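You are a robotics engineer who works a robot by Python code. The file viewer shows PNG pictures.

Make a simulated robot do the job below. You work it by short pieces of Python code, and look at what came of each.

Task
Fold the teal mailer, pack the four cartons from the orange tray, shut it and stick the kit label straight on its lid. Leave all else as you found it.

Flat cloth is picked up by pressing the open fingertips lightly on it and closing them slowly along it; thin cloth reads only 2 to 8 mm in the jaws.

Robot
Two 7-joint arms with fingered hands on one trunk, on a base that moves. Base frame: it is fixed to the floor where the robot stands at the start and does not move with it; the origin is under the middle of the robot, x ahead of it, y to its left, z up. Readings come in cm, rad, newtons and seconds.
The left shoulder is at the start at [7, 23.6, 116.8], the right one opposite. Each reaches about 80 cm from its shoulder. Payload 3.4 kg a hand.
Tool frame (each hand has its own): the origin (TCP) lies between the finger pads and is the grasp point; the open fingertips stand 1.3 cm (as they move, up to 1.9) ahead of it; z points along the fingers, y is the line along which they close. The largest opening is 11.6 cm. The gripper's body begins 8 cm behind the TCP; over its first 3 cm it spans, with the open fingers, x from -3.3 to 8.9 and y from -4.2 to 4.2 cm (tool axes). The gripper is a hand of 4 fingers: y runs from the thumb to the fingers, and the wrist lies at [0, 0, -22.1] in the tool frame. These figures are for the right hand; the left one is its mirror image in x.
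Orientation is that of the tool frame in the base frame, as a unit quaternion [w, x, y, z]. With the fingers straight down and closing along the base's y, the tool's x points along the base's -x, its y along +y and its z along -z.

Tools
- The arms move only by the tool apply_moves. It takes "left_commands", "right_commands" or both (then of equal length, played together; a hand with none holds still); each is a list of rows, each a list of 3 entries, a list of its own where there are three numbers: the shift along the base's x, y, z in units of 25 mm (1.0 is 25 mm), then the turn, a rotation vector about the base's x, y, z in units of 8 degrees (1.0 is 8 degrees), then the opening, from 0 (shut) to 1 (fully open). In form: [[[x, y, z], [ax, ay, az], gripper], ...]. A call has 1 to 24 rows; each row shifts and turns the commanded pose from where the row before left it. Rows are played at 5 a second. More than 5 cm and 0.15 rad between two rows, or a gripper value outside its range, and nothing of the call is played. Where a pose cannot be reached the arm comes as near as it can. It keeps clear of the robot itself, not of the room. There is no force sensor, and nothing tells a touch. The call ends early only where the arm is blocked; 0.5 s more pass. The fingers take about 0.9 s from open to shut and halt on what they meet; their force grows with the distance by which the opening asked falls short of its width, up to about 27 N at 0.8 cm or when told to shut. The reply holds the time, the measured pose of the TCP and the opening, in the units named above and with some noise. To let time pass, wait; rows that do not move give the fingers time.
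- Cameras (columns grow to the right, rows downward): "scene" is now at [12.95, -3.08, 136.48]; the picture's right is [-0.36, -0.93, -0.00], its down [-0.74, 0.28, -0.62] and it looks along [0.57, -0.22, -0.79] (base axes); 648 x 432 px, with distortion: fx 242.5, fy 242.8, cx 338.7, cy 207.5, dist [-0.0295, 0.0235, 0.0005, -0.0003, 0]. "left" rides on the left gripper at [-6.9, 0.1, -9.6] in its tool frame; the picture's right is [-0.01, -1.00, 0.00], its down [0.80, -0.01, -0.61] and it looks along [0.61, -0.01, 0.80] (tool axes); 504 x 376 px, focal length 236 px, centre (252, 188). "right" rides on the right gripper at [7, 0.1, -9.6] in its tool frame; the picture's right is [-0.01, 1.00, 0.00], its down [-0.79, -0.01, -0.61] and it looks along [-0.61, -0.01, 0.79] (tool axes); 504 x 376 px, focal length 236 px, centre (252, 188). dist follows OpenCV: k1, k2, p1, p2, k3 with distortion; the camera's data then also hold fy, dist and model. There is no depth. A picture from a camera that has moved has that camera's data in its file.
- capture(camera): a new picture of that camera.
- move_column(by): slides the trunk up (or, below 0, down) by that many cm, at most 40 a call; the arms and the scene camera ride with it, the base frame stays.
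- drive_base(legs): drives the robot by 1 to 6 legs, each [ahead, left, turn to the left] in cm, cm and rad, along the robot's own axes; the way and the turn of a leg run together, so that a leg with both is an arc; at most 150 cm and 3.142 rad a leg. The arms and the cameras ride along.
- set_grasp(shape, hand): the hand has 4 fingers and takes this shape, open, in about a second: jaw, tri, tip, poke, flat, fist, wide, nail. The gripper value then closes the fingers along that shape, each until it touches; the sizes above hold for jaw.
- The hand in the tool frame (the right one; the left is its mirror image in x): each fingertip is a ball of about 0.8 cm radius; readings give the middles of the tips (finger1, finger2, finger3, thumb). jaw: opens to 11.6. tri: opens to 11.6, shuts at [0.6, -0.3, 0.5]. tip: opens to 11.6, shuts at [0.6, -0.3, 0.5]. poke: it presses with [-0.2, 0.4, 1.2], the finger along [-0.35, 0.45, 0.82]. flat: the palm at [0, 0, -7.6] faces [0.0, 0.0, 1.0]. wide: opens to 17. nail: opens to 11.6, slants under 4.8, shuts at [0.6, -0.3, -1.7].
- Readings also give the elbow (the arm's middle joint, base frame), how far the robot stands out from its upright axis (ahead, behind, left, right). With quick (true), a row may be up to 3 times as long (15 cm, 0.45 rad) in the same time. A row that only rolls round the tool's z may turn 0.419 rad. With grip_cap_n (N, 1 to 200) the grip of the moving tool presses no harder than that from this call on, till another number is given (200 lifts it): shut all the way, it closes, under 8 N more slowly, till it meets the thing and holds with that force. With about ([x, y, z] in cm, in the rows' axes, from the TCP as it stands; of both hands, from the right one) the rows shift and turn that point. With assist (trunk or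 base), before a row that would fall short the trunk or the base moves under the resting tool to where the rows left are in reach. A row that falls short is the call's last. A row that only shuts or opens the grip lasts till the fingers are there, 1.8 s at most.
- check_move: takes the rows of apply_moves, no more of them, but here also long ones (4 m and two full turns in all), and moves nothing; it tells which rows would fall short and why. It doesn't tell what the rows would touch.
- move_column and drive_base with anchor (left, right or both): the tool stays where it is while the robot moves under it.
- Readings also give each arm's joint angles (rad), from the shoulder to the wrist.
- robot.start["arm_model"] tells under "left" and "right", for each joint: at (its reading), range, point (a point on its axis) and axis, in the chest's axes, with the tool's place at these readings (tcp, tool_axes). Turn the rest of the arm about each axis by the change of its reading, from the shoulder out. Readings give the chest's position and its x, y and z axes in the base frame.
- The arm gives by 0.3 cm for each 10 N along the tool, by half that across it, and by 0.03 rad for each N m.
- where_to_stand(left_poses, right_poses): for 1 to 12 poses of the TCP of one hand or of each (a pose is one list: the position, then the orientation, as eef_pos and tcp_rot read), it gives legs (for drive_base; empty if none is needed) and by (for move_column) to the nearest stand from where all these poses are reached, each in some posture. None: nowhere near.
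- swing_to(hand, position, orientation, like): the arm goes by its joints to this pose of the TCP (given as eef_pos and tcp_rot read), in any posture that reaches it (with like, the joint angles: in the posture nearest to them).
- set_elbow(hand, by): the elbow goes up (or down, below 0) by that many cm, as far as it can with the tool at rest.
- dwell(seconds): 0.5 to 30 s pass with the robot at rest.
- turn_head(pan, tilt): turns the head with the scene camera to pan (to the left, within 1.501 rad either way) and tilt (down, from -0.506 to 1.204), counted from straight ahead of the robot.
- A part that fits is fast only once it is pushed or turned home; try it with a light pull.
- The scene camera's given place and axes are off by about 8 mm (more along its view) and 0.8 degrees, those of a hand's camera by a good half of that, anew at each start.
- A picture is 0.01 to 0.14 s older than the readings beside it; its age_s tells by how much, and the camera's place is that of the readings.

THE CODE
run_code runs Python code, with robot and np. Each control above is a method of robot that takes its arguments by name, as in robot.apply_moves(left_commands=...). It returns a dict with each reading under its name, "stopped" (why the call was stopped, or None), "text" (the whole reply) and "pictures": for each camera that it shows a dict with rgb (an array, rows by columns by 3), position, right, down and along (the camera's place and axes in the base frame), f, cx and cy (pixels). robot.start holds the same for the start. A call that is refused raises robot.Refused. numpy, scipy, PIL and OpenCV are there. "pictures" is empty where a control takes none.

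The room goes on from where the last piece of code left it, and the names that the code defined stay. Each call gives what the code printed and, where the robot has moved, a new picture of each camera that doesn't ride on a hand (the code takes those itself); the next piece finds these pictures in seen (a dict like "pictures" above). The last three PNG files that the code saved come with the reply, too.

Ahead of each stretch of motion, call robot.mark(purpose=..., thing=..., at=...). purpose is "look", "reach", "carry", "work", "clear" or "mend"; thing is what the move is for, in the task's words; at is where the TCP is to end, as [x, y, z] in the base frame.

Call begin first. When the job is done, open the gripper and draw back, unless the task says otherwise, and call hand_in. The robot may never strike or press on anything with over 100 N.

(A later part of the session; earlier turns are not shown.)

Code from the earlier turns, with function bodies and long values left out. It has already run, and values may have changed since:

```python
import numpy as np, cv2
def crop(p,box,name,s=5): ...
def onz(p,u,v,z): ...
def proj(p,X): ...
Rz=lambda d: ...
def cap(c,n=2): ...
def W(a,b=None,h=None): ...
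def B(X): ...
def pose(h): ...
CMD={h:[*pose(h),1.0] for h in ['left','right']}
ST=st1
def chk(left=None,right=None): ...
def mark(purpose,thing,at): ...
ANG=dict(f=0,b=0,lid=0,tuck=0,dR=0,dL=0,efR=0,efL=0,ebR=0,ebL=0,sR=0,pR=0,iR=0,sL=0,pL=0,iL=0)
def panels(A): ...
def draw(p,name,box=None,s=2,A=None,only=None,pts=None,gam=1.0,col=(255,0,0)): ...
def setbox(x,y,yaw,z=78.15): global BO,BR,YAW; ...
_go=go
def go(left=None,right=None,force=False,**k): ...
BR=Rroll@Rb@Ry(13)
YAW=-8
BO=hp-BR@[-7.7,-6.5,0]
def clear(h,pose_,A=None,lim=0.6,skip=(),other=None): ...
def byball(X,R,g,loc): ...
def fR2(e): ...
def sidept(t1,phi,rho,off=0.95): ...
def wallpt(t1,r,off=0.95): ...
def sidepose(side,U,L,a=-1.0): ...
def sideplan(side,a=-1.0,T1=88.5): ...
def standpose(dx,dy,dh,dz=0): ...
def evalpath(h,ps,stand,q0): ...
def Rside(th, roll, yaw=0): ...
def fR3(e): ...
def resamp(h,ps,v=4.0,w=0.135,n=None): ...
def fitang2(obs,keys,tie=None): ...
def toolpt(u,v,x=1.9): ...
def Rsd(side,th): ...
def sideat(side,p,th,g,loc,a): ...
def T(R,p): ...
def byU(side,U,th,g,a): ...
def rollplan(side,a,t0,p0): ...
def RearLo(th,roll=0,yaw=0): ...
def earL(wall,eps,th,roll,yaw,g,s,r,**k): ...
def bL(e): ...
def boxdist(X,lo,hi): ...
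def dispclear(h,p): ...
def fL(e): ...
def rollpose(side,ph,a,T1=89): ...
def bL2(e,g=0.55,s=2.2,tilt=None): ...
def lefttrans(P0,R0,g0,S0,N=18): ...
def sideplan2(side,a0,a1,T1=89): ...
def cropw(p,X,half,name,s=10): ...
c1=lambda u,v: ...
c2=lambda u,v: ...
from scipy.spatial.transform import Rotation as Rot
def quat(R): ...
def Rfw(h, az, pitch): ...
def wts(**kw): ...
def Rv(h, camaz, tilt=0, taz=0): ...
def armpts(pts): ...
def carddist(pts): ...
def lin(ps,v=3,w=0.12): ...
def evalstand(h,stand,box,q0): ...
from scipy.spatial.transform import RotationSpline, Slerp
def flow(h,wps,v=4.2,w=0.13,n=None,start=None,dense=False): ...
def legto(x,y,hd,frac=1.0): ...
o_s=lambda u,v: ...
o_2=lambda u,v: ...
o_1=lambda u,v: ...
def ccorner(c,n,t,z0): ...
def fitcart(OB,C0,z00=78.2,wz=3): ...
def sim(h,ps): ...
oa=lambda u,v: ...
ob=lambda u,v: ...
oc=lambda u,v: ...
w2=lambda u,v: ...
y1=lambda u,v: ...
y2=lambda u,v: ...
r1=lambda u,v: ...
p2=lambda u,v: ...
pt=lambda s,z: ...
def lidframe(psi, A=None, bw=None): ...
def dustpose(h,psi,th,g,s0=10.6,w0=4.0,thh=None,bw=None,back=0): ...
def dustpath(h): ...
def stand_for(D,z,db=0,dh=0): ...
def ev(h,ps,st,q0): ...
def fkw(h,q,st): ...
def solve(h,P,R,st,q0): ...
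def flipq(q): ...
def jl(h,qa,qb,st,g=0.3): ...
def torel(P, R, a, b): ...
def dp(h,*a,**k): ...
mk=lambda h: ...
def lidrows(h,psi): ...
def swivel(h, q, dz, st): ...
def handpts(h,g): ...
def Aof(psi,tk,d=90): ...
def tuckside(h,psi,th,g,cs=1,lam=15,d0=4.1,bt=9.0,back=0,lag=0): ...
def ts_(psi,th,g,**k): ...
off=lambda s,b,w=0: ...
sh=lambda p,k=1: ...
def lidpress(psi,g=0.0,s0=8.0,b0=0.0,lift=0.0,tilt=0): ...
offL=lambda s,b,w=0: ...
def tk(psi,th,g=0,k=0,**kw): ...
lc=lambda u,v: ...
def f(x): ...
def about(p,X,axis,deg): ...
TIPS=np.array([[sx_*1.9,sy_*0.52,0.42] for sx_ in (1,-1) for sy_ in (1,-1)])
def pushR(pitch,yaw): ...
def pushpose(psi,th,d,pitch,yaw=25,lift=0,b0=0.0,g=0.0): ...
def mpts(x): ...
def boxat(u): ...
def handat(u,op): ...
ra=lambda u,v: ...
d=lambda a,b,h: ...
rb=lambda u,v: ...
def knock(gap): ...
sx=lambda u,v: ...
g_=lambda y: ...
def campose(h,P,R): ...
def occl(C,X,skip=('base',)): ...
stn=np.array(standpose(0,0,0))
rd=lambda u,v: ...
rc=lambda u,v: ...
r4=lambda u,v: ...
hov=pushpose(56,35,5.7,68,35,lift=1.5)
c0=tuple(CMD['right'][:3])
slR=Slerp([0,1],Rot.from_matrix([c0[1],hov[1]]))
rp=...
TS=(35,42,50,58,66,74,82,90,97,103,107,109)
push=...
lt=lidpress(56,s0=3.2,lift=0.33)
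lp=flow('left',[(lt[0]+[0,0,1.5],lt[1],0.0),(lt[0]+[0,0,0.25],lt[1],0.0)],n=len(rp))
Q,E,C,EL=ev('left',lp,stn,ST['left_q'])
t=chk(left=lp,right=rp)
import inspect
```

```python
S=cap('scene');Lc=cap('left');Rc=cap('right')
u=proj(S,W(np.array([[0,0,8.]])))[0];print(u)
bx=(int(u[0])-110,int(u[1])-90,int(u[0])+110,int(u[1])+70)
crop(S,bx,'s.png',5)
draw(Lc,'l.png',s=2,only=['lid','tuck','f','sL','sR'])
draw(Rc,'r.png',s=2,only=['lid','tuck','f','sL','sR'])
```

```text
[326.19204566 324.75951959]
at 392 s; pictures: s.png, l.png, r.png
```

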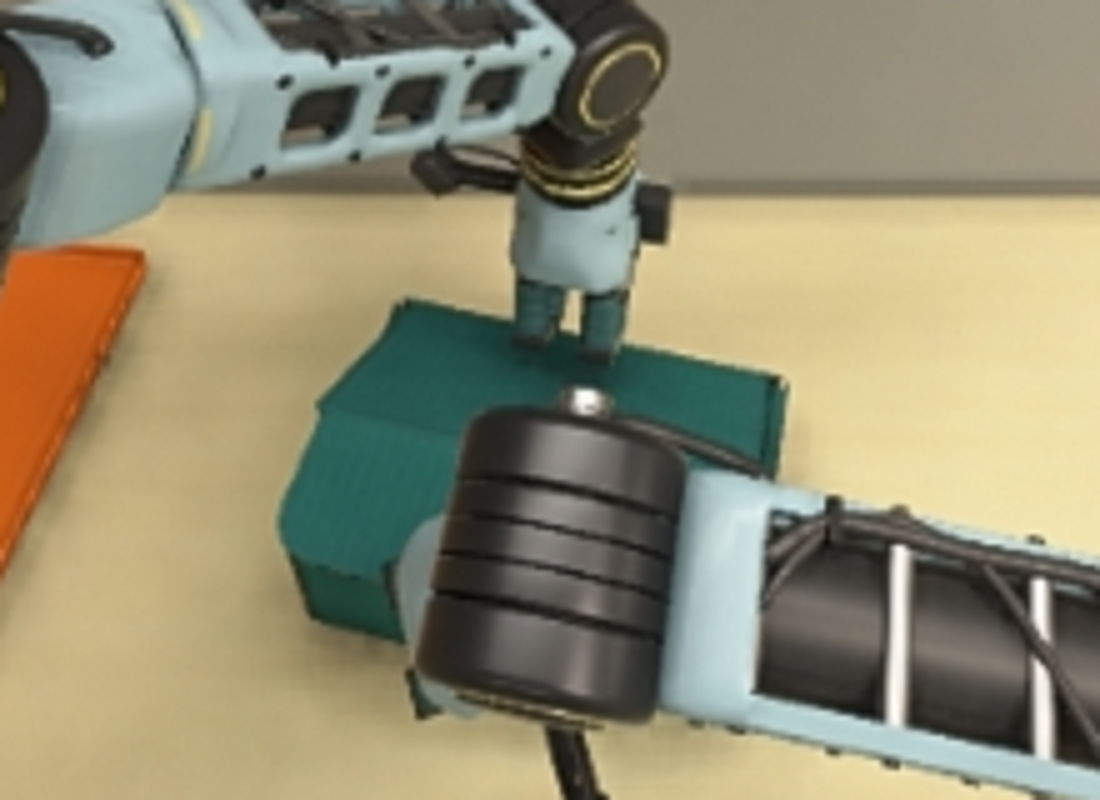

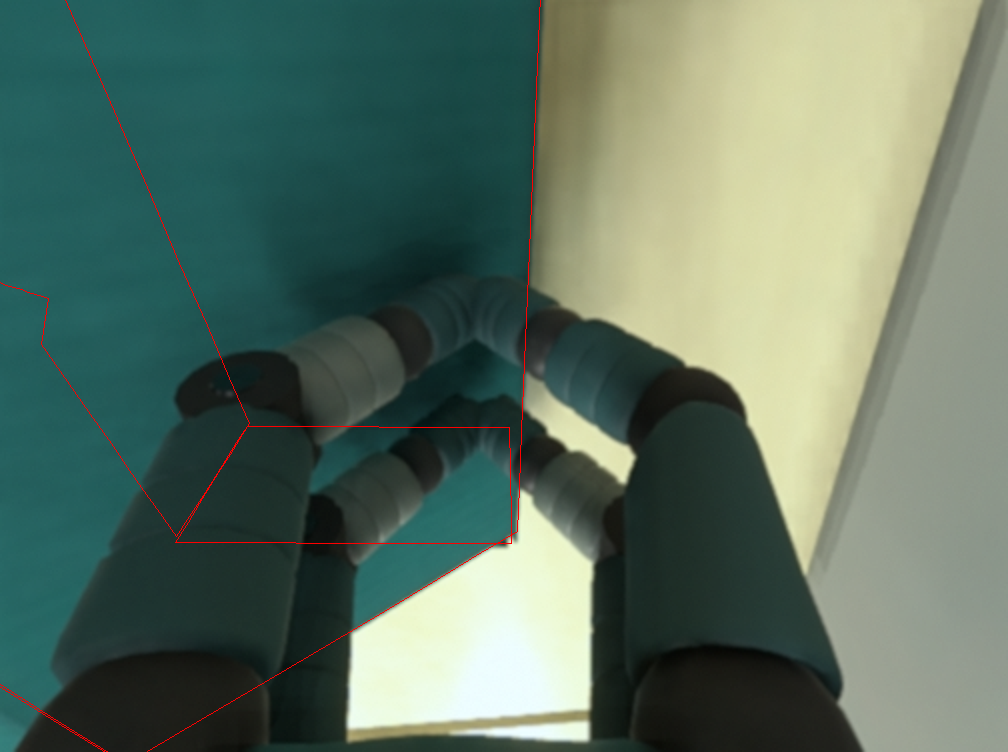

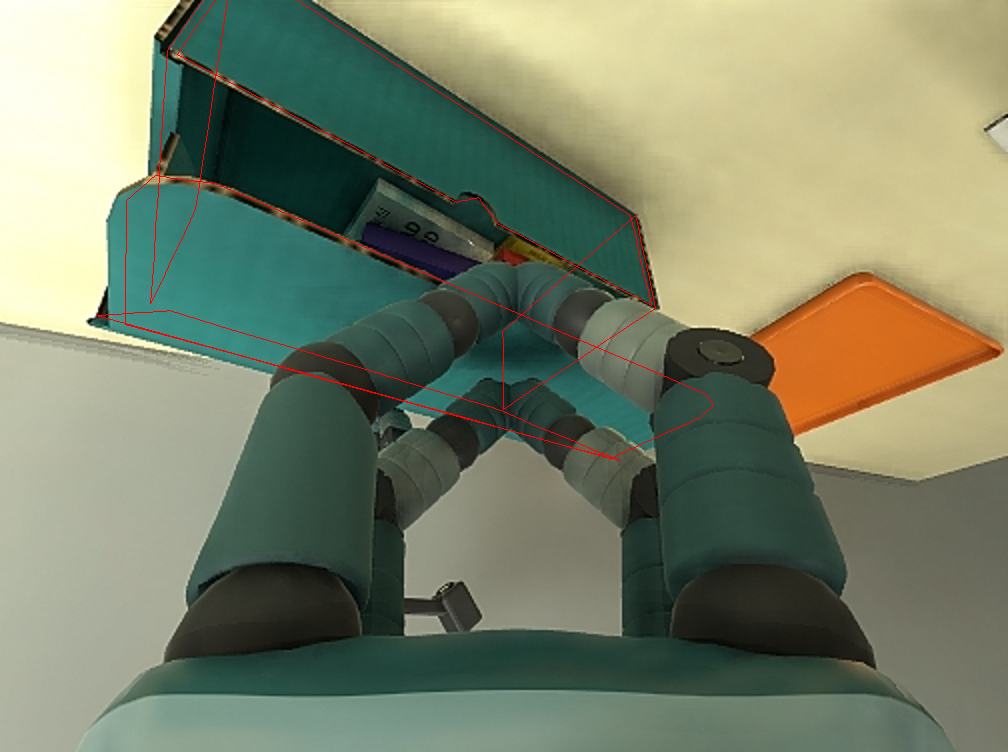

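```python
mark('work','tuck flap of the teal mailer',push[4][0])
Lp=flow('left',[lt],n=3)
Rp=flow('right',push[:5],v=1.2,w=0.09)
print(len(Rp))
r=go(left=Lp,right=Rp)
S=cap('scene');Lc=cap('left');Rc=cap('right')
A=Aof(56,66)
draw(S,'s.png',bx,5,A=A,only=['lid','tuck','f','sL','sR'])
draw(Lc,'l.png',s=2,A=A,only=['lid','tuck','f','sL','sR'])
draw(Rc,'r.png',s=2,A=A,only=['lid','tuck','f','sL','sR'])
```

```text
5
t 393.9 chest [ 35.21 -22.7  129.03]
left box [ 6.78 -0.1  10.94] err [ 0.02 -0.11  0.02] [0.2 0.1 0.4] w 0.0 q [ 1.42  0.15 -1.97  0.95  1.7  -1.14 -2.45] elb [ 72.  -3. 123.]
   tips(box) [[6.28, 1.8, 10.52], [6.32, -1.94, 10.52], [7.11, -2.0, 10.52], [7.19, 1.71, 10.58]]
right box [-11.2   -1.03  13.77] err [-0.19 -0.05  0.24] [ 0.3 -0.2 -0.1] w 0.0 q [ 0.75  0.24 -1.52  1.91  0.23 -1.45 -0.38] elb [ 56. -54. 109.]
   tips(box) [[-12.72, -1.25, 12.45], [-9.95, 0.36, 14.46], [-9.48, -0.52, 14.43], [-12.21, -2.04, 12.35]]
at 394 s; pictures: scene, s.png, l.png, r.png
```

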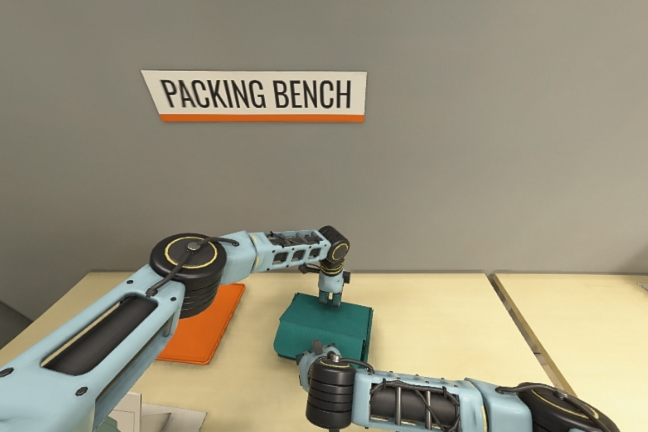

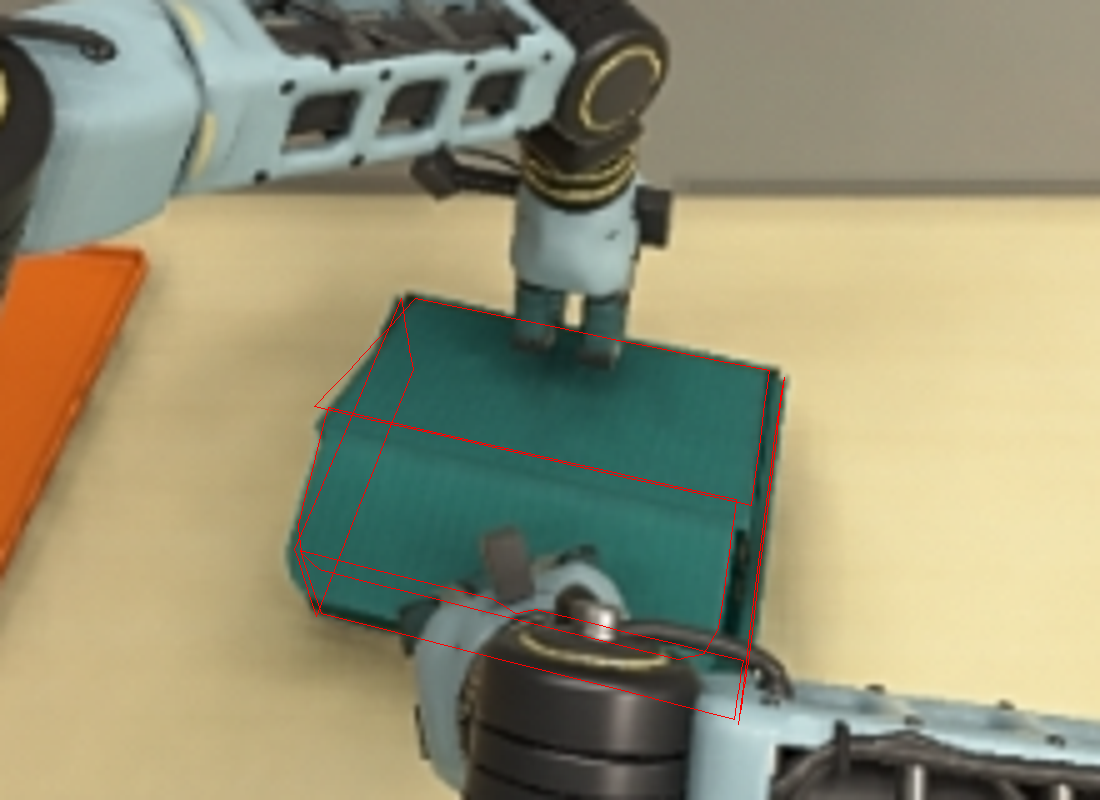

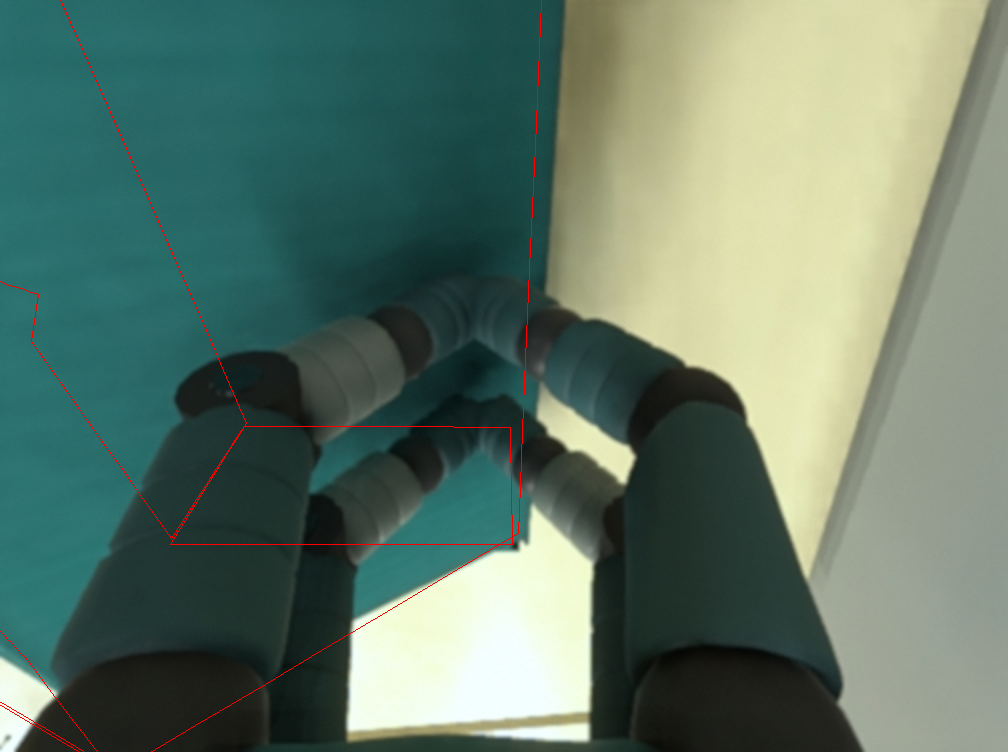

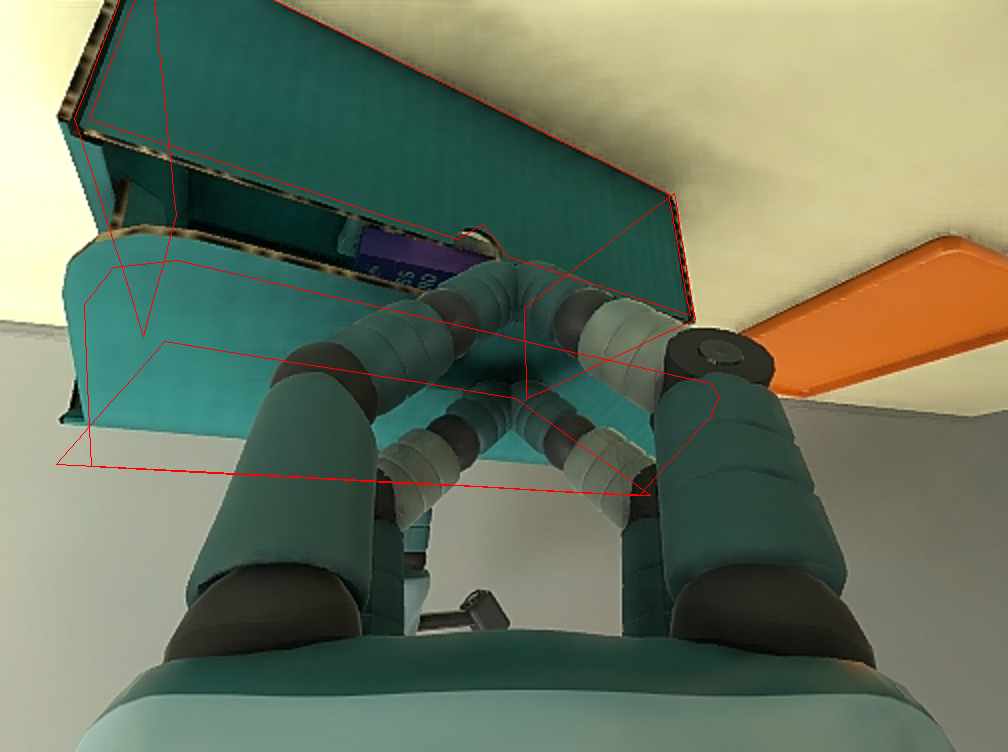

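```python
from scipy.optimize import least_squares
def geom(x):
    da,db,yaw,bw,psi,th=x[:6]
    H,es,ew=lidframe(psi,bw=bw);t=es*np.cos(np.radians(th))+ew*np.sin(np.radians(th));n=-es*np.sin(np.radians(th))+ew*np.cos(np.radians(th))
    M=Rz(yaw);T=lambda v:W(M@np.array(v)+[da,db,0])
    y=np.array([0,1.,0]);Ht=H+es*15
    G={}
    G['lcR']=T(Ht-11.1*y-ew*0.14);G['lcL']=T(Ht+11.1*y-ew*0.14)
    G['hinge']=(T(H-11.1*y+[0.14,0,0.1]),T(H+11.1*y+[0.14,0,0.1]))
    G['thinge']=(T(Ht-11.1*y-ew*0.14),T(Ht+11.1*y-ew*0.14))
    G['tedge']=(T(Ht+7*t-8.8*y),T(Ht+7*t+8.8*y))
    G['tsideR']=(T(Ht-10.4*y),T(Ht+5.4*t-10.4*y));G['tsideL']=(T(Ht+10.4*y),T(Ht+5.4*t+10.4*y))
    G['lsideR']=(T(H-11.2*y-ew*0.14),T(Ht-11.2*y-ew*0.14));G['lsideL']=(T(H+11.2*y-ew*0.14),T(Ht+11.2*y-ew*0.14))
    G['ftop']=(T([-7.8,-11.75,7.6]),T([-7.8,11.75,7.6]))
    G['fbot']=(T([-7.84,-11.75,-0.2]),T([-7.84,11.75,-0.2]))
    G['fTR']=T([-7.8,-11.75,7.6]);G['fBL']=T([-7.84,12.25,-0.2]);G['fTL']=T([-7.8,12.25,7.9]);G['notch']=T([-7.8,0,6.5])
    return G
def resid(x,obs,x0,sig):
    G=geom(x);r=[]
    for p,n,uv,w in obs:
        g=G[n]
        if isinstance(g,tuple):
            X=np.linspace(g[0],g[1],40);X=X[(X-p['position'])@p['along']>1.5];U=proj(p,X);d=U[1:]-U[:-1];k=np.argmin(np.linalg.norm((U[1:]+U[:-1])/2-uv,axis=1))
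            e=d[k]/np.linalg.norm(d[k]);q=np.array(uv)-U[k];r.append(w*(e[0]*q[1]-e[1]*q[0]))
        else: r+=list(w*(proj(p,g[None])[0]-uv))
    return np.r_[r,(x-x0)/sig]
def fitg(obs,x0,sig=(0.5,0.5,1,3,10,15)):
    x0=np.array(x0,float);s=least_squares(resid,x0,args=(obs,x0,np.array(sig)));print('da db yaw bw psi th',s.x.round(2),'res',s.fun[:-6].round(1))
    da,db,yaw,bw,psi,th=s.x;H,es,ew=lidframe(psi,bw=bw);t=es*np.cos(np.radians(th))+ew*np.sin(np.radians(th));print('hinge',H.round(2),'thinge',(H+15*es).round(2),'edge',(H+15*es+7*t).round(2))
    return s.x
h2=lambda u,v:np.array([u,v])/2-.5
s5=lambda u,v:np.array([u,v])/5-.5+bx[:2]
obs=[(Rc,'lcR',h2(62,421),1),(Rc,'thinge',h2(240,440),1),(Rc,'thinge',h2(520,462),1),(Rc,'tedge',h2(200,233),1),(Rc,'tedge',h2(400,287),1),(Rc,'tsideR',h2(72,350),1),
 (Rc,'ftop',h2(150,150),1),(Rc,'ftop',h2(420,229),1),(Rc,'ftop',h2(650,303),1),(Rc,'fTR',h2(78,127),1),(Rc,'fbot',h2(320,22),1),(Rc,'fBL',h2(675,194),1),(Rc,'notch',h2(478,229),.5),
 (Lc,'hinge',h2(564,10),1),(Lc,'hinge',h2(549,260),1),(Lc,'hinge',h2(531,520),1),(Lc,'lsideR',h2(370,612),1),(Lc,'lsideR',h2(460,567),1),(S,'lcL',s5(318,428),1)]
xg=fitg(obs,[0,-0.3,0,87,62,60])
```

```text
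da db yaw bw psi th [ 0.24 -0.15  0.62 86.89 61.82 50.33] res [-2.7  0.2  1.5  0.7 -1.3  0.4 -3.4  1.1 -1.6 -0.7  1.  -0.7  0.3 -0.7 -0.8 -0.5 -0.8  1.2  0.8 -0.9  2.5  3.  -0.2  0.1]
hinge [8.13 0.   7.79] thinge [-5.09  0.   14.87] edge [-11.58   0.    12.23]
at 394 s; pictures: none, as the robot has not moved
```

```python
c=W([xg[0],xg[1],0]);setbox(c[0],c[1],YAW+xg[2]);ANG['b']=86.9;ANG.update(Aof(62,50))
print(BO,YAW)
hp=handpts('left',0.0)
for k,v in hp.items(): print(k,len(v),v[[0,-1]].round(2).tolist())
print(TIPS)
P,R=pose('left')
# ray of hinge silhouette in left cam
for uv in [h2(564,10),h2(549,260),h2(531,520)]:
    print(B(onz(Lc,uv,BO[2]+7.9)).round(2))
print(B(Lc['position']))
print(B(P+ST['left_tips']@R.T).round(2))
```

```text
[ 84.74302555 -22.12939123  78.15      ] -14.40209015207709
tipc+ 1 [[-1.9, 0.8, 0.45, 0.8], [-1.9, 0.8, 0.45, 0.8]]
finc+ 10 [[-1.9, 1.5, -0.45, 0.87], [-1.9, 3.0, -8.3, 1.15]]
tipc- 1 [[-1.9, -0.8, 0.45, 0.8], [-1.9, -0.8, 0.45, 0.8]]
finc- 10 [[-1.9, -1.5, -0.45, 0.87], [-1.9, -3.0, -8.3, 1.15]]
tipo+ 1 [[1.9, 0.8, 0.45, 0.8], [1.9, 0.8, 0.45, 0.8]]
fino+ 10 [[1.9, 1.5, -0.45, 0.87], [1.9, 3.0, -8.3, 1.15]]
tipo- 1 [[1.9, -0.8, 0.45, 0.8], [1.9, -0.8, 0.45, 0.8]]
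fino- 10 [[1.9, -1.5, -0.45, 0.87], [1.9, -3.0, -8.3, 1.15]]
palm 168 [[3.3, -4.2, -7.6, 0.0], [-3.3, 4.2, -12.3, 0.0]]
cam 100 [[-4.0, -2.0, -8.0, 0.0], [-8.9, 2.0, -12.3, 0.0]]
wrist 5 [[0.0, 0.0, -15.0, 4.0], [0.0, 0.0, -22.0, 4.0]]
blk 18 [[4.0, -0.8, -10.5, 0.2], [6.3, 0.8, -13.5, 0.2]]
[[ 1.9   0.52  0.42]
 [ 1.9  -0.52  0.42]
 [-1.9   0.52  0.42]
 [-1.9  -0.52  0.42]]
Traceback (most recent call last):
  File "code251", line 9, in <module>
    print(B(onz(Lc,uv,BO[2]+7.9)).round(2))
            ~~~^^^^^^^^^^^^^^^^^
TypeError: onz() missing 1 required positional argument: 'z'
at 394 s; pictures: none, as the robot has not moved
```

```python
P,R=pose('left')
for uv in [h2(564,10),h2(549,260),h2(531,520)]:
    print(B(onz(Lc,uv[0],uv[1],BO[2]+7.9)).round(2))
print('cam',B(Lc['position']))
print(B(P+ST['left_tips']@R.T).round(2)); print(ST['left_tips'])
print(hp['finc+'].round(2))
crop(Lc,(120,110,400,260),'l.png',4)
```

```text
(p, u, v, z)
[8.32 7.44 7.9 ]
[8.31 1.97 7.9 ]
[ 8.19 -9.8   7.9 ]
cam [ 7.03408175  7.34512007 20.2691339 ]
[[ 6.06  1.89 10.52]
 [ 6.06 -1.85 10.52]
 [ 6.85 -1.93 10.52]
 [ 6.97  1.78 10.58]]
[[-1.91  0.49  0.43]
 [ 1.83  0.47  0.41]
 [ 1.9  -0.32  0.41]
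 [-1.81 -0.42  0.36]]
[[-1.9   1.5  -0.45  0.87]
 [-1.9   2.06 -1.17  0.93]
 [-1.9   2.62 -1.89  0.98]
 [-1.9   3.18 -2.61  1.04]
 [-1.9   3.74 -3.33  1.09]
 [-1.9   4.3  -4.05  1.15]
 [-1.9   3.97 -5.11  1.15]
 [-1.9   3.65 -6.18  1.15]
 [-1.9   3.32 -7.24  1.15]
 [-1.9   3.   -8.3   1.15]]
at 394 s; pictures: l.png
```

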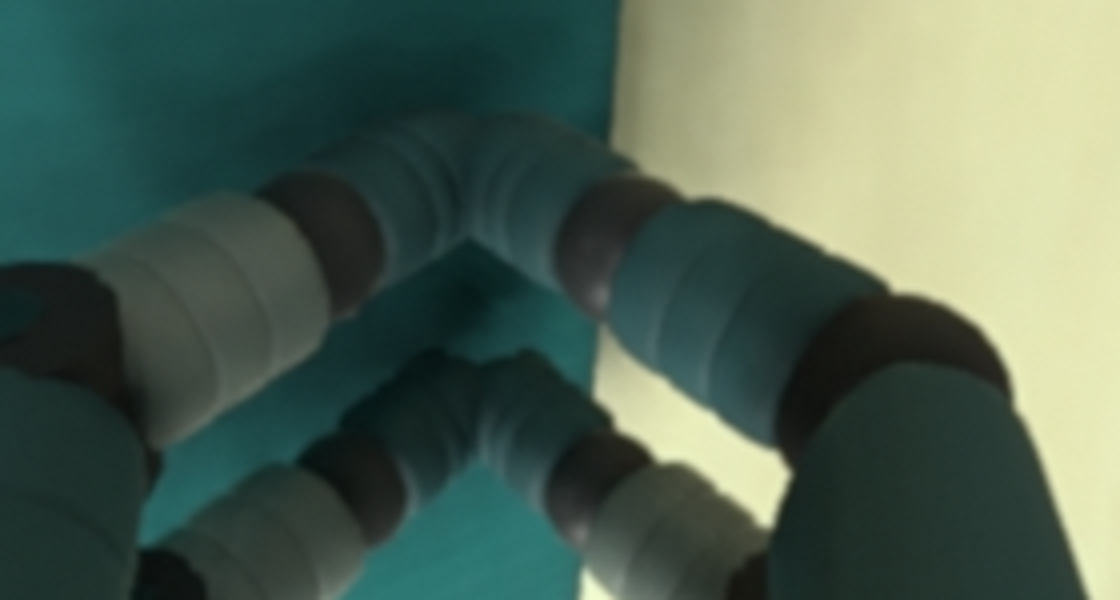

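```python
Rl=Rv('left',90+YAW,0,YAW)
Lw=[(W(9.0,0,10.5),Rl,0),(W(10.3,0,9.2),Rl,0),(W(10.22,0,8.12),Rl,0)]
for p in Lw: print(clear('left',p,Aof(62,50),lim=0.5))
Pc,Rc_=CMD['right'][:2]
z=Rc_[:,2]@BR;print('pitch',np.degrees(np.arcsin(-z[2])),'yaw',np.degrees(np.arctan2(z[1],z[0])))
print('cur',B(Pc).round(2),B(pushpose(62,52,4.5,60,32)[0]).round(2))
plan=[(62.5,60,4.5,57,31),(62.5,68,4.5,54,30),(62.5,76,4.5,51,29),(62,83,4.5,48,28),(61,90,4.5,45,27),(60,97,4.5,43,26),(59.5,103,4.5,42,25),(59.5,108,4.5,41,25)]
push2=[pushpose(*p) for p in plan]
for pl,p in zip(plan,push2):
    H,es,ew=lidframe(pl[0]);t=es*np.cos(np.radians(pl[1]))+ew*np.sin(np.radians(pl[1]))
    print(pl,B(p[0]).round(2),'edge',(H+15*es+7*t).round(2),'tips',B(p[0]+TIPS[[1,3]]@p[1].T).round(1).tolist(),clear('right',p,Aof(pl[0],pl[1]),lim=0.7))
chk(left=flow('left',Lw,v=1.5),right=flow('right',push2,v=1.2,w=0.09))
```

```text
[]
[]
[(0.03, 'finc+', 'b'), (0.03, 'fino+', 'b'), (0.07, 'finc+', 'lid'), (0.07, 'fino+', 'lid'), (0.4, 'tipc+', 'lid'), (0.4, 'tipo+', 'lid'), (0.46, 'tipc+', 'b'), (0.46, 'tipo+', 'b')]
pitch 57.108108108108105 yaw 30.193143360164328
cur [-11.27  -0.66  13.53] [-11.21  -0.98  13.33]
(62.5, 60, 4.5, 57, 31) [-11.09  -0.94  12.49] edge [-11.08   0.    10.95] tips [[-12.0, -2.1, 11.1], [-9.3, -0.4, 13.2]] [(-0.11, 'tipc-', 'tuck'), (-0.06, 'tipo-', 'tuck'), (0.28, 'finc-', 'tuck'), (0.39, 'tipo+', 'tuck'), (0.54, 'fino-', 'tuck')]
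(62.5, 68, 4.5, 54, 30) [-10.83  -0.89  11.82] edge [-10.5    0.    10.17] tips [[-11.7, -2.0, 10.4], [-9.0, -0.5, 12.6]] [(-0.07, 'tipo-', 'tuck'), (0.19, 'tipc-', 'tuck'), (0.45, 'tipo+', 'tuck'), (0.48, 'fino-', 'tuck'), (0.54, 'finc-', 'tuck')]
(62.5, 76, 4.5, 51, 29) [-10.49  -0.84  11.19] edge [-9.82  0.    9.47] tips [[-11.3, -1.9, 9.7], [-8.7, -0.5, 12.1]] [(-0.08, 'tipo-', 'tuck'), (0.43, 'fino-', 'tuck'), (0.49, 'tipc-', 'tuck'), (0.5, 'tipo+', 'tuck')]
(62, 83, 4.5, 48, 28) [-10.09  -0.79  10.81] edge [-9.13  0.    9.1 ] tips [[-10.8, -1.8, 9.2], [-8.3, -0.5, 11.8]] [(-0.08, 'tipo-', 'tuck'), (0.4, 'fino-', 'tuck'), (0.53, 'tipo+', 'tuck')]
(61, 90, 4.5, 45, 27) [-9.59 -0.74 10.61] edge [-8.39  0.    8.94] tips [[-10.3, -1.7, 9.0], [-7.9, -0.5, 11.7]] [(-0.09, 'tipo-', 'tuck'), (0.37, 'fino-', 'tuck'), (0.55, 'tipo+', 'tuck')]
(60, 97, 4.5, 43, 26) [-9.07 -0.7  10.47] edge [-7.6   0.    8.84] tips [[-9.7, -1.6, 8.8], [-7.4, -0.5, 11.6]] [(-0.09, 'tipo-', 'tuck'), (0.34, 'fino-', 'tuck'), (0.56, 'tipo+', 'tuck')]
(59.5, 103, 4.5, 42, 25) [-8.63 -0.67 10.31] edge [-6.9   0.    8.73] tips [[-9.3, -1.5, 8.6], [-7.0, -0.5, 11.4]] [(-0.09, 'tipo-', 'tuck'), (0.32, 'fino-', 'tuck'), (0.56, 'tipo+', 'tuck')]
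(59.5, 108, 4.5, 41, 25) [-8.27 -0.66 10.09] edge [-6.31  0.    8.57] tips [[-8.9, -1.5, 8.4], [-6.6, -0.5, 11.2]] [(-0.09, 'tipo-', 'tuck'), (0.28, 'fino-', 'tuck'), (0.36, 'tipc-', 'f'), (0.57, 'tipo+', 'tuck')]
check: left hand would fall short: row 4 (row 4: the arm is stretched; short by 0.6 cm and 0.0 rad; the last pose is in reach with the trunk moved by -5.0 cm; with assist the robot looks for a place from which the rows are in reach)
left fingertips at the last pose, as now bent (base frame): [[94.6, -22.8, 85.9], [93.6, -26.4, 85.9], [94.5, -26.7, 85.8], [95.4, -23.1, 85.9]]
right fingertips at the last pose, as now bent (base frame): [[75.5, -20.4, 86.6], [77.9, -20.1, 89.4], [78.1, -21.0, 89.4], [75.6, -21.3, 86.5]]
at 394 s; pictures: scene
```

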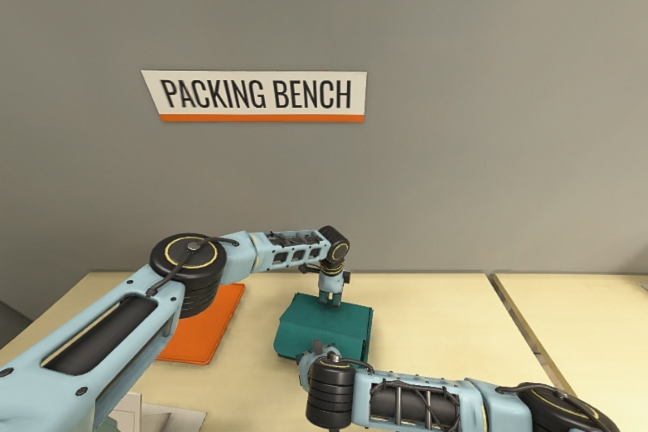

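```python
Rl=Rv('left',90+YAW,7,YAW);print(Rl[:,2]@BR, Rl[:,1]@BR)
corner=W(8.3,0.5,8.0)
Pstop=corner-Rl@np.array([0,1.9,0.1])
print(B(Pstop))
Lw=[(W(9.0,0.3,10.5),Rv('left',90+YAW,4,YAW),0),(Pstop+BR@[0.25,0,1.0],Rl,0),(Pstop,Rl,0)]
for p in Lw: print(clear('left',p,Aof(62,50),lim=0.5),clear('left',p,Aof(58,50),lim=0.5))
Lp=flow('left',Lw,v=1.5)
chk(left=Lp,right=flow('right',push2,v=1.2,w=0.09))
Q,E,C,EL=ev('left',Lp,standpose(0,0,0),ST['left_q']);print(Q[-1].round(2),E.round(2),C.round(1),EL[-1].round(0))
```

```text
[ 0.12186934  0.         -0.99254615] [-0.99254615  0.         -0.12186934]
[10.17365075  0.5         8.33080637]
[] []
[] []
[(-0.01, 'finc+', 'b'), (-0.01, 'fino+', 'b'), (0.04, 'finc+', 'lid'), (0.04, 'fino+', 'lid'), (0.42, 'tipc+', 'lid'), (0.42, 'tipo+', 'lid'), (0.47, 'tipc+', 'b'), (0.47, 'tipo+', 'b')] [(-0.01, 'finc+', 'b'), (-0.01, 'fino+', 'b'), (0.04, 'finc+', 'lid'), (0.04, 'fino+', 'lid'), (0.42, 'tipc+', 'lid'), (0.42, 'tipo+', 'lid'), (0.47, 'tipc+', 'b'), (0.47, 'tipo+', 'b')]
check: every row is in reach
left fingertips at the last pose, as now bent (base frame): [[94.7, -22.3, 86.0], [93.7, -26.0, 86.0], [94.6, -26.2, 86.1], [95.5, -22.6, 86.2]]
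right fingertips at the last pose, as now bent (base frame): [[75.5, -20.4, 86.6], [77.9, -20.1, 89.4], [78.1, -21.0, 89.4], [75.6, -21.3, 86.5]]
[ 1.33  0.05 -1.98  0.71  1.66 -1.01 -2.54] [0. 0. 0. 0. 0.] [22.7 22.7 22.5 22.2 22. ] [ 71.  -5. 121.]
at 394 s; pictures: scene
```

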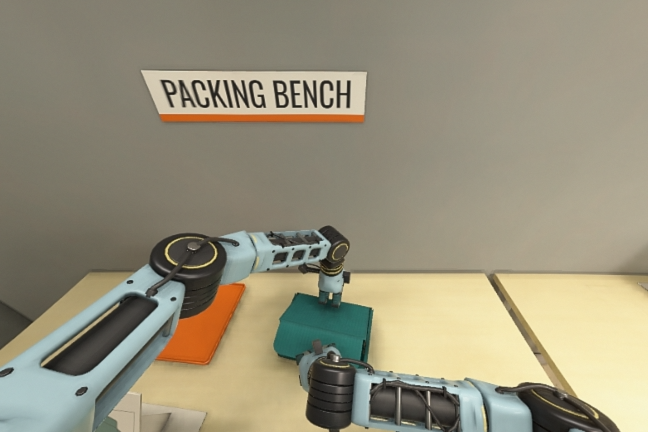

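```python
mark('work','tuck flap of the teal mailer',push2[3][0])
Rp=[tuple(CMD['right'])]*(len(Lp)-1)+flow('right',push2[:4],v=1.0,w=0.08)
print(len(Lp),len(Rp))
r=go(left=Lp,right=Rp)
def look3(psi,th,only=['lid','tuck','f','sL','sR']):
    global S,Lc,Rc
    S=cap('scene');Lc=cap('left');Rc=cap('right');A=Aof(psi,th)
    draw(S,'s.png',bx,5,A=A,only=only);draw(Lc,'l.png',s=2,A=A,only=only);draw(Rc,'r.png',s=2,A=A,only=only)
look3(62,83)
```

```text
5 9
t 396.2 chest [ 35.23 -22.71 129.02]
left box [10.1   0.53  8.4 ] err [-0.07  0.05  0.07] [0.  0.2 0.3] w 0.0 q [ 1.35  0.07 -2.01  0.76  1.68 -1.   -2.51] elb [ 71.  -5. 122.]
   tips(box) [[9.65, 2.44, 7.92], [9.69, -1.3, 7.94], [10.47, -1.37, 8.04], [10.55, 2.34, 8.1]]
right box [-10.25  -0.99  11.01] err [-0.21 -0.15  0.2 ] [ 0.2 -0.2 -0.1] w 0.0 q [ 0.68  0.26 -1.6   1.85 -0.03 -1.33 -0.26] elb [ 55. -54. 108.]
   tips(box) [[-11.58, -0.9, 9.46], [-9.05, 0.27, 11.98], [-8.67, -0.63, 12.08], [-11.13, -1.84, 9.55]]
at 396 s; pictures: scene, s.png, l.png, r.png
```

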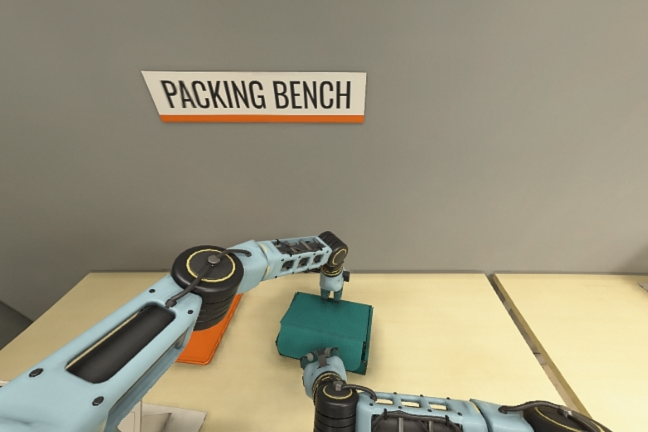

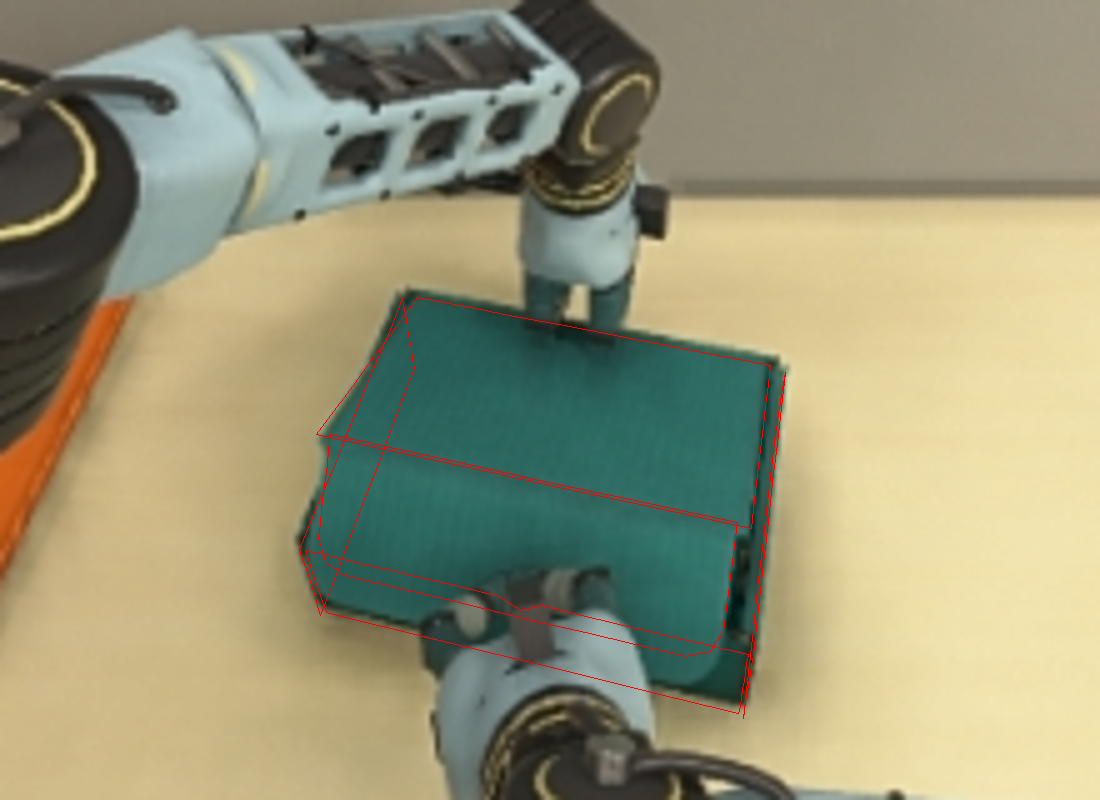

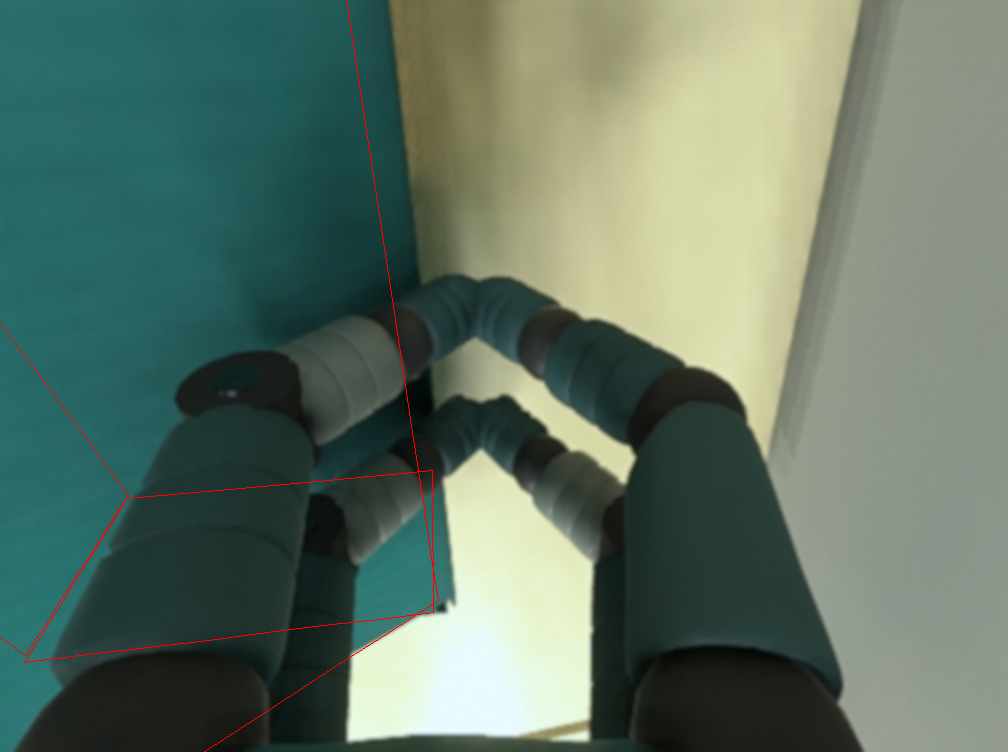

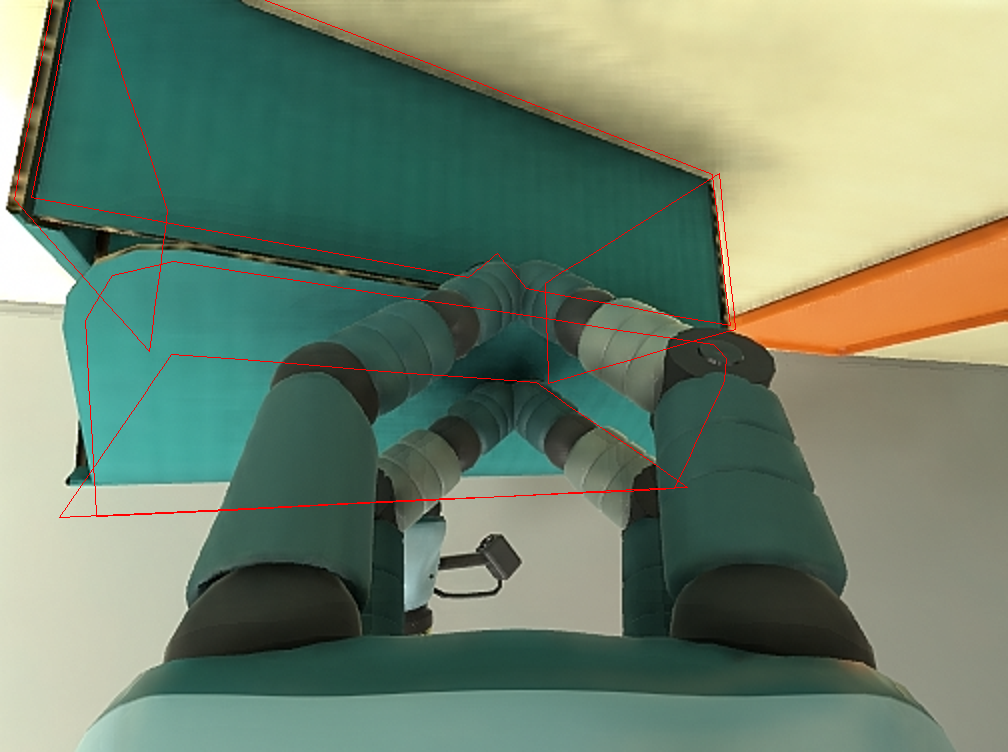

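```python
crop(Rc,(0,60,260,260),'r.png',5);crop(Rc,(250,60,400,260),'r2.png',5)
obs=[(Rc,'lcR',h2(68,484),1),(Rc,'thinge',h2(170,484),1),(Rc,'thinge',h2(520,475),1),(Rc,'tedge',h2(200,250),1),(Rc,'tedge',h2(400,283),1),(Rc,'tsideR',h2(72,380),1),
 (Rc,'ftop',h2(100,228),1),(Rc,'ftop',h2(400,275),1),(Rc,'ftop',h2(700,322),1),(Rc,'fTR',h2(30,216),1),(Rc,'fbot',h2(300,24),1),(Rc,'fBL',h2(714,181),1),
 (Lc,'hinge',h2(390,10),1),(Lc,'hinge',h2(420,270),1),(Lc,'hinge',h2(453,580),1),(Lc,'lsideR',h2(360,645),1),(Lc,'lsideR',h2(420,617),1),(S,'lcL',s5(320,446),1)]
xg=fitg(obs,[0.3,0,0,87,65,72])
```

```text
da db yaw bw psi th [ 0.65 -0.06  0.47 87.87 66.46 64.32] res [-3.  -0.3  1.5  0.9 -0.7 -0.4 -2.6  2.1  0.1 -2.   3.  -1.6  0.6 -1.1 -1.5  1.7  1.  -1.3  6.4  3.8  0.2 -0.6]
hinge [7.99 0.   7.79] thinge [-5.76  0.   13.79] edge [-11.06   0.     9.21]
at 396 s; pictures: r.png, r2.png
```

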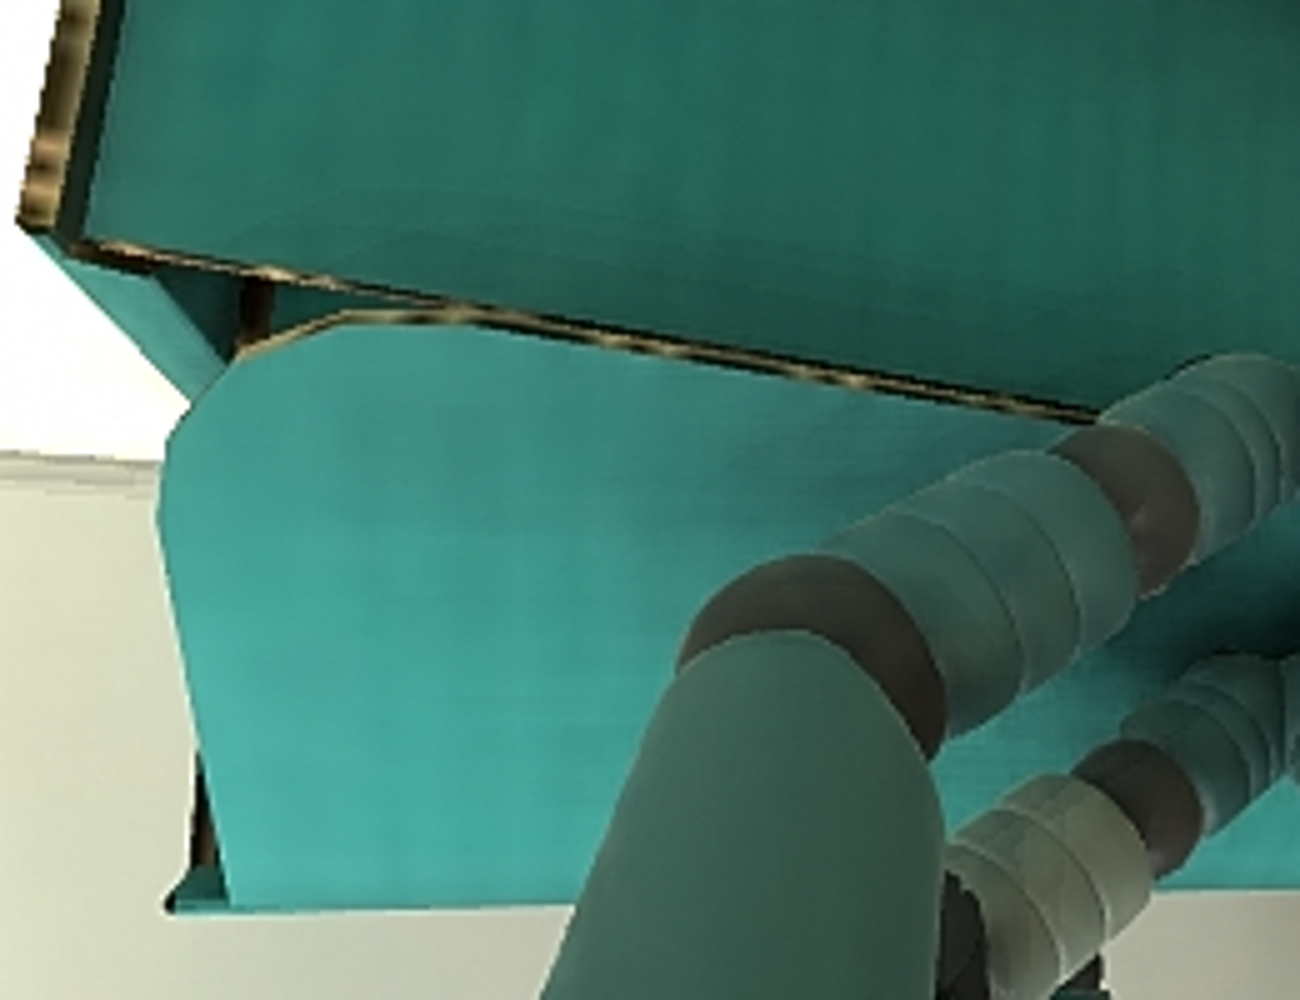

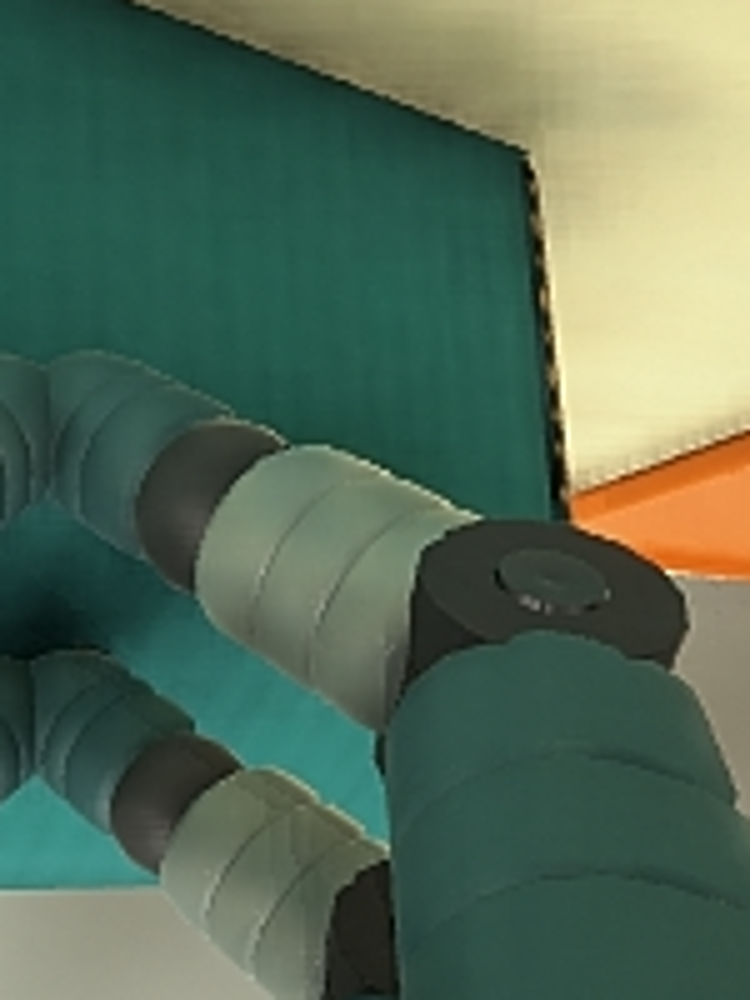

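```python
c=W([0.58,-0.06,0]);setbox(c[0],c[1],YAW+0.45);ANG['b']=87.5;ANG.update(Aof(66.3,65))
print('cur',B(CMD['right'][0]).round(2),B(pushpose(66.3,65,3.8,48,27.5,lift=-0.15)[0]).round(2))
plan=[(66.3,73,3.8,47,27),(65.8,80,3.75,46,27),(64.3,86,3.7,45,26),(62.3,90,3.7,44,26),(60.5,93,3.7,43,25)]
push3=[pushpose(*p,lift=-0.15) for p in plan]
def show(plan,ps):
  for pl,p in zip(plan,ps):
    H,es,ew=lidframe(pl[0]);t=es*np.cos(np.radians(pl[1]))+ew*np.sin(np.radians(pl[1]))
    print(pl,B(p[0]).round(2),'edge',(H+15*es+7*t).round(2),'tips',B(p[0]+TIPS[[1,3]]@p[1].T).round(1).tolist(),clear('right',p,Aof(pl[0],pl[1]),lim=0.5))
show(plan,push3)
mark('work','tuck flap of the teal mailer',push3[-1][0])
r=go(right=flow('right',push3,v=0.7,w=0.08))
look3(60.5,93)
```

```text
cur [-10.67  -0.65  10.81] [-10.64  -0.78  11.03]
(66.3, 73, 3.8, 47, 27) [-10.36  -0.76  10.55] edge [-10.26   0.     8.51] tips [[-11.1, -1.7, 8.9], [-8.6, -0.5, 11.5]] [(-0.22, 'tipo-', 'tuck'), (-0.03, 'tipc-', 'tuck'), (0.31, 'fino-', 'tuck'), (0.33, 'tipo+', 'tuck'), (0.5, 'finc-', 'tuck')]
(65.8, 80, 3.75, 46, 27) [-10.    -0.75  10.35] edge [-9.57  0.    8.15] tips [[-10.7, -1.7, 8.7], [-8.3, -0.5, 11.4]] [(-0.23, 'tipo-', 'tuck'), (0.26, 'fino-', 'tuck'), (0.3, 'tipc-', 'tuck'), (0.37, 'tipo+', 'tuck')]
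(64.3, 86, 3.7, 45, 26) [-9.59 -0.72 10.5 ] edge [-8.94  0.    8.22] tips [[-10.3, -1.6, 8.9], [-7.9, -0.5, 11.5]] [(-0.23, 'tipo-', 'tuck'), (0.24, 'fino-', 'tuck'), (0.38, 'tipo+', 'tuck')]
(62.3, 90, 3.7, 44, 26) [-9.25 -0.71 10.85] edge [-8.49  0.    8.57] tips [[-9.9, -1.6, 9.2], [-7.6, -0.5, 11.9]] [(-0.24, 'tipo-', 'tuck'), (0.23, 'fino-', 'tuck'), (0.39, 'tipo+', 'tuck')]
(60.5, 93, 3.7, 43, 25) [-8.95 -0.68 11.18] edge [-8.13  0.    8.91] tips [[-9.6, -1.6, 9.5], [-7.3, -0.5, 12.3]] [(-0.23, 'tipo-', 'tuck'), (0.24, 'fino-', 'tuck'), (0.37, 'tipo+', 'tuck')]
t 397.5 chest [ 35.18 -22.68 129.02]
left box [9.67 0.55 8.55] err [0.09 0.05 0.21] [-0.1 -0.   0.2] w 0.0 q [ 1.35  0.06 -2.01  0.75  1.68 -1.   -2.51] elb [ 72.  -5. 122.]
   tips(box) [[9.25, 2.46, 8.06], [9.25, -1.28, 8.08], [10.03, -1.35, 8.18], [10.14, 2.36, 8.24]]
right box [-9.37 -0.82 11.2 ] err [-0.44 -0.04  0.02] [ 0.  -0.2  0.3] w 0.0 q [ 0.67  0.26 -1.61  1.82 -0.14 -1.31 -0.2 ] elb [ 54. -54. 108.]
   tips(box) [[-10.57, -0.62, 9.55], [-8.19, 0.34, 12.3], [-7.85, -0.42, 12.41], [-10.23, -1.41, 9.58]]
at 398 s; pictures: scene, s.png, l.png, r.png
```

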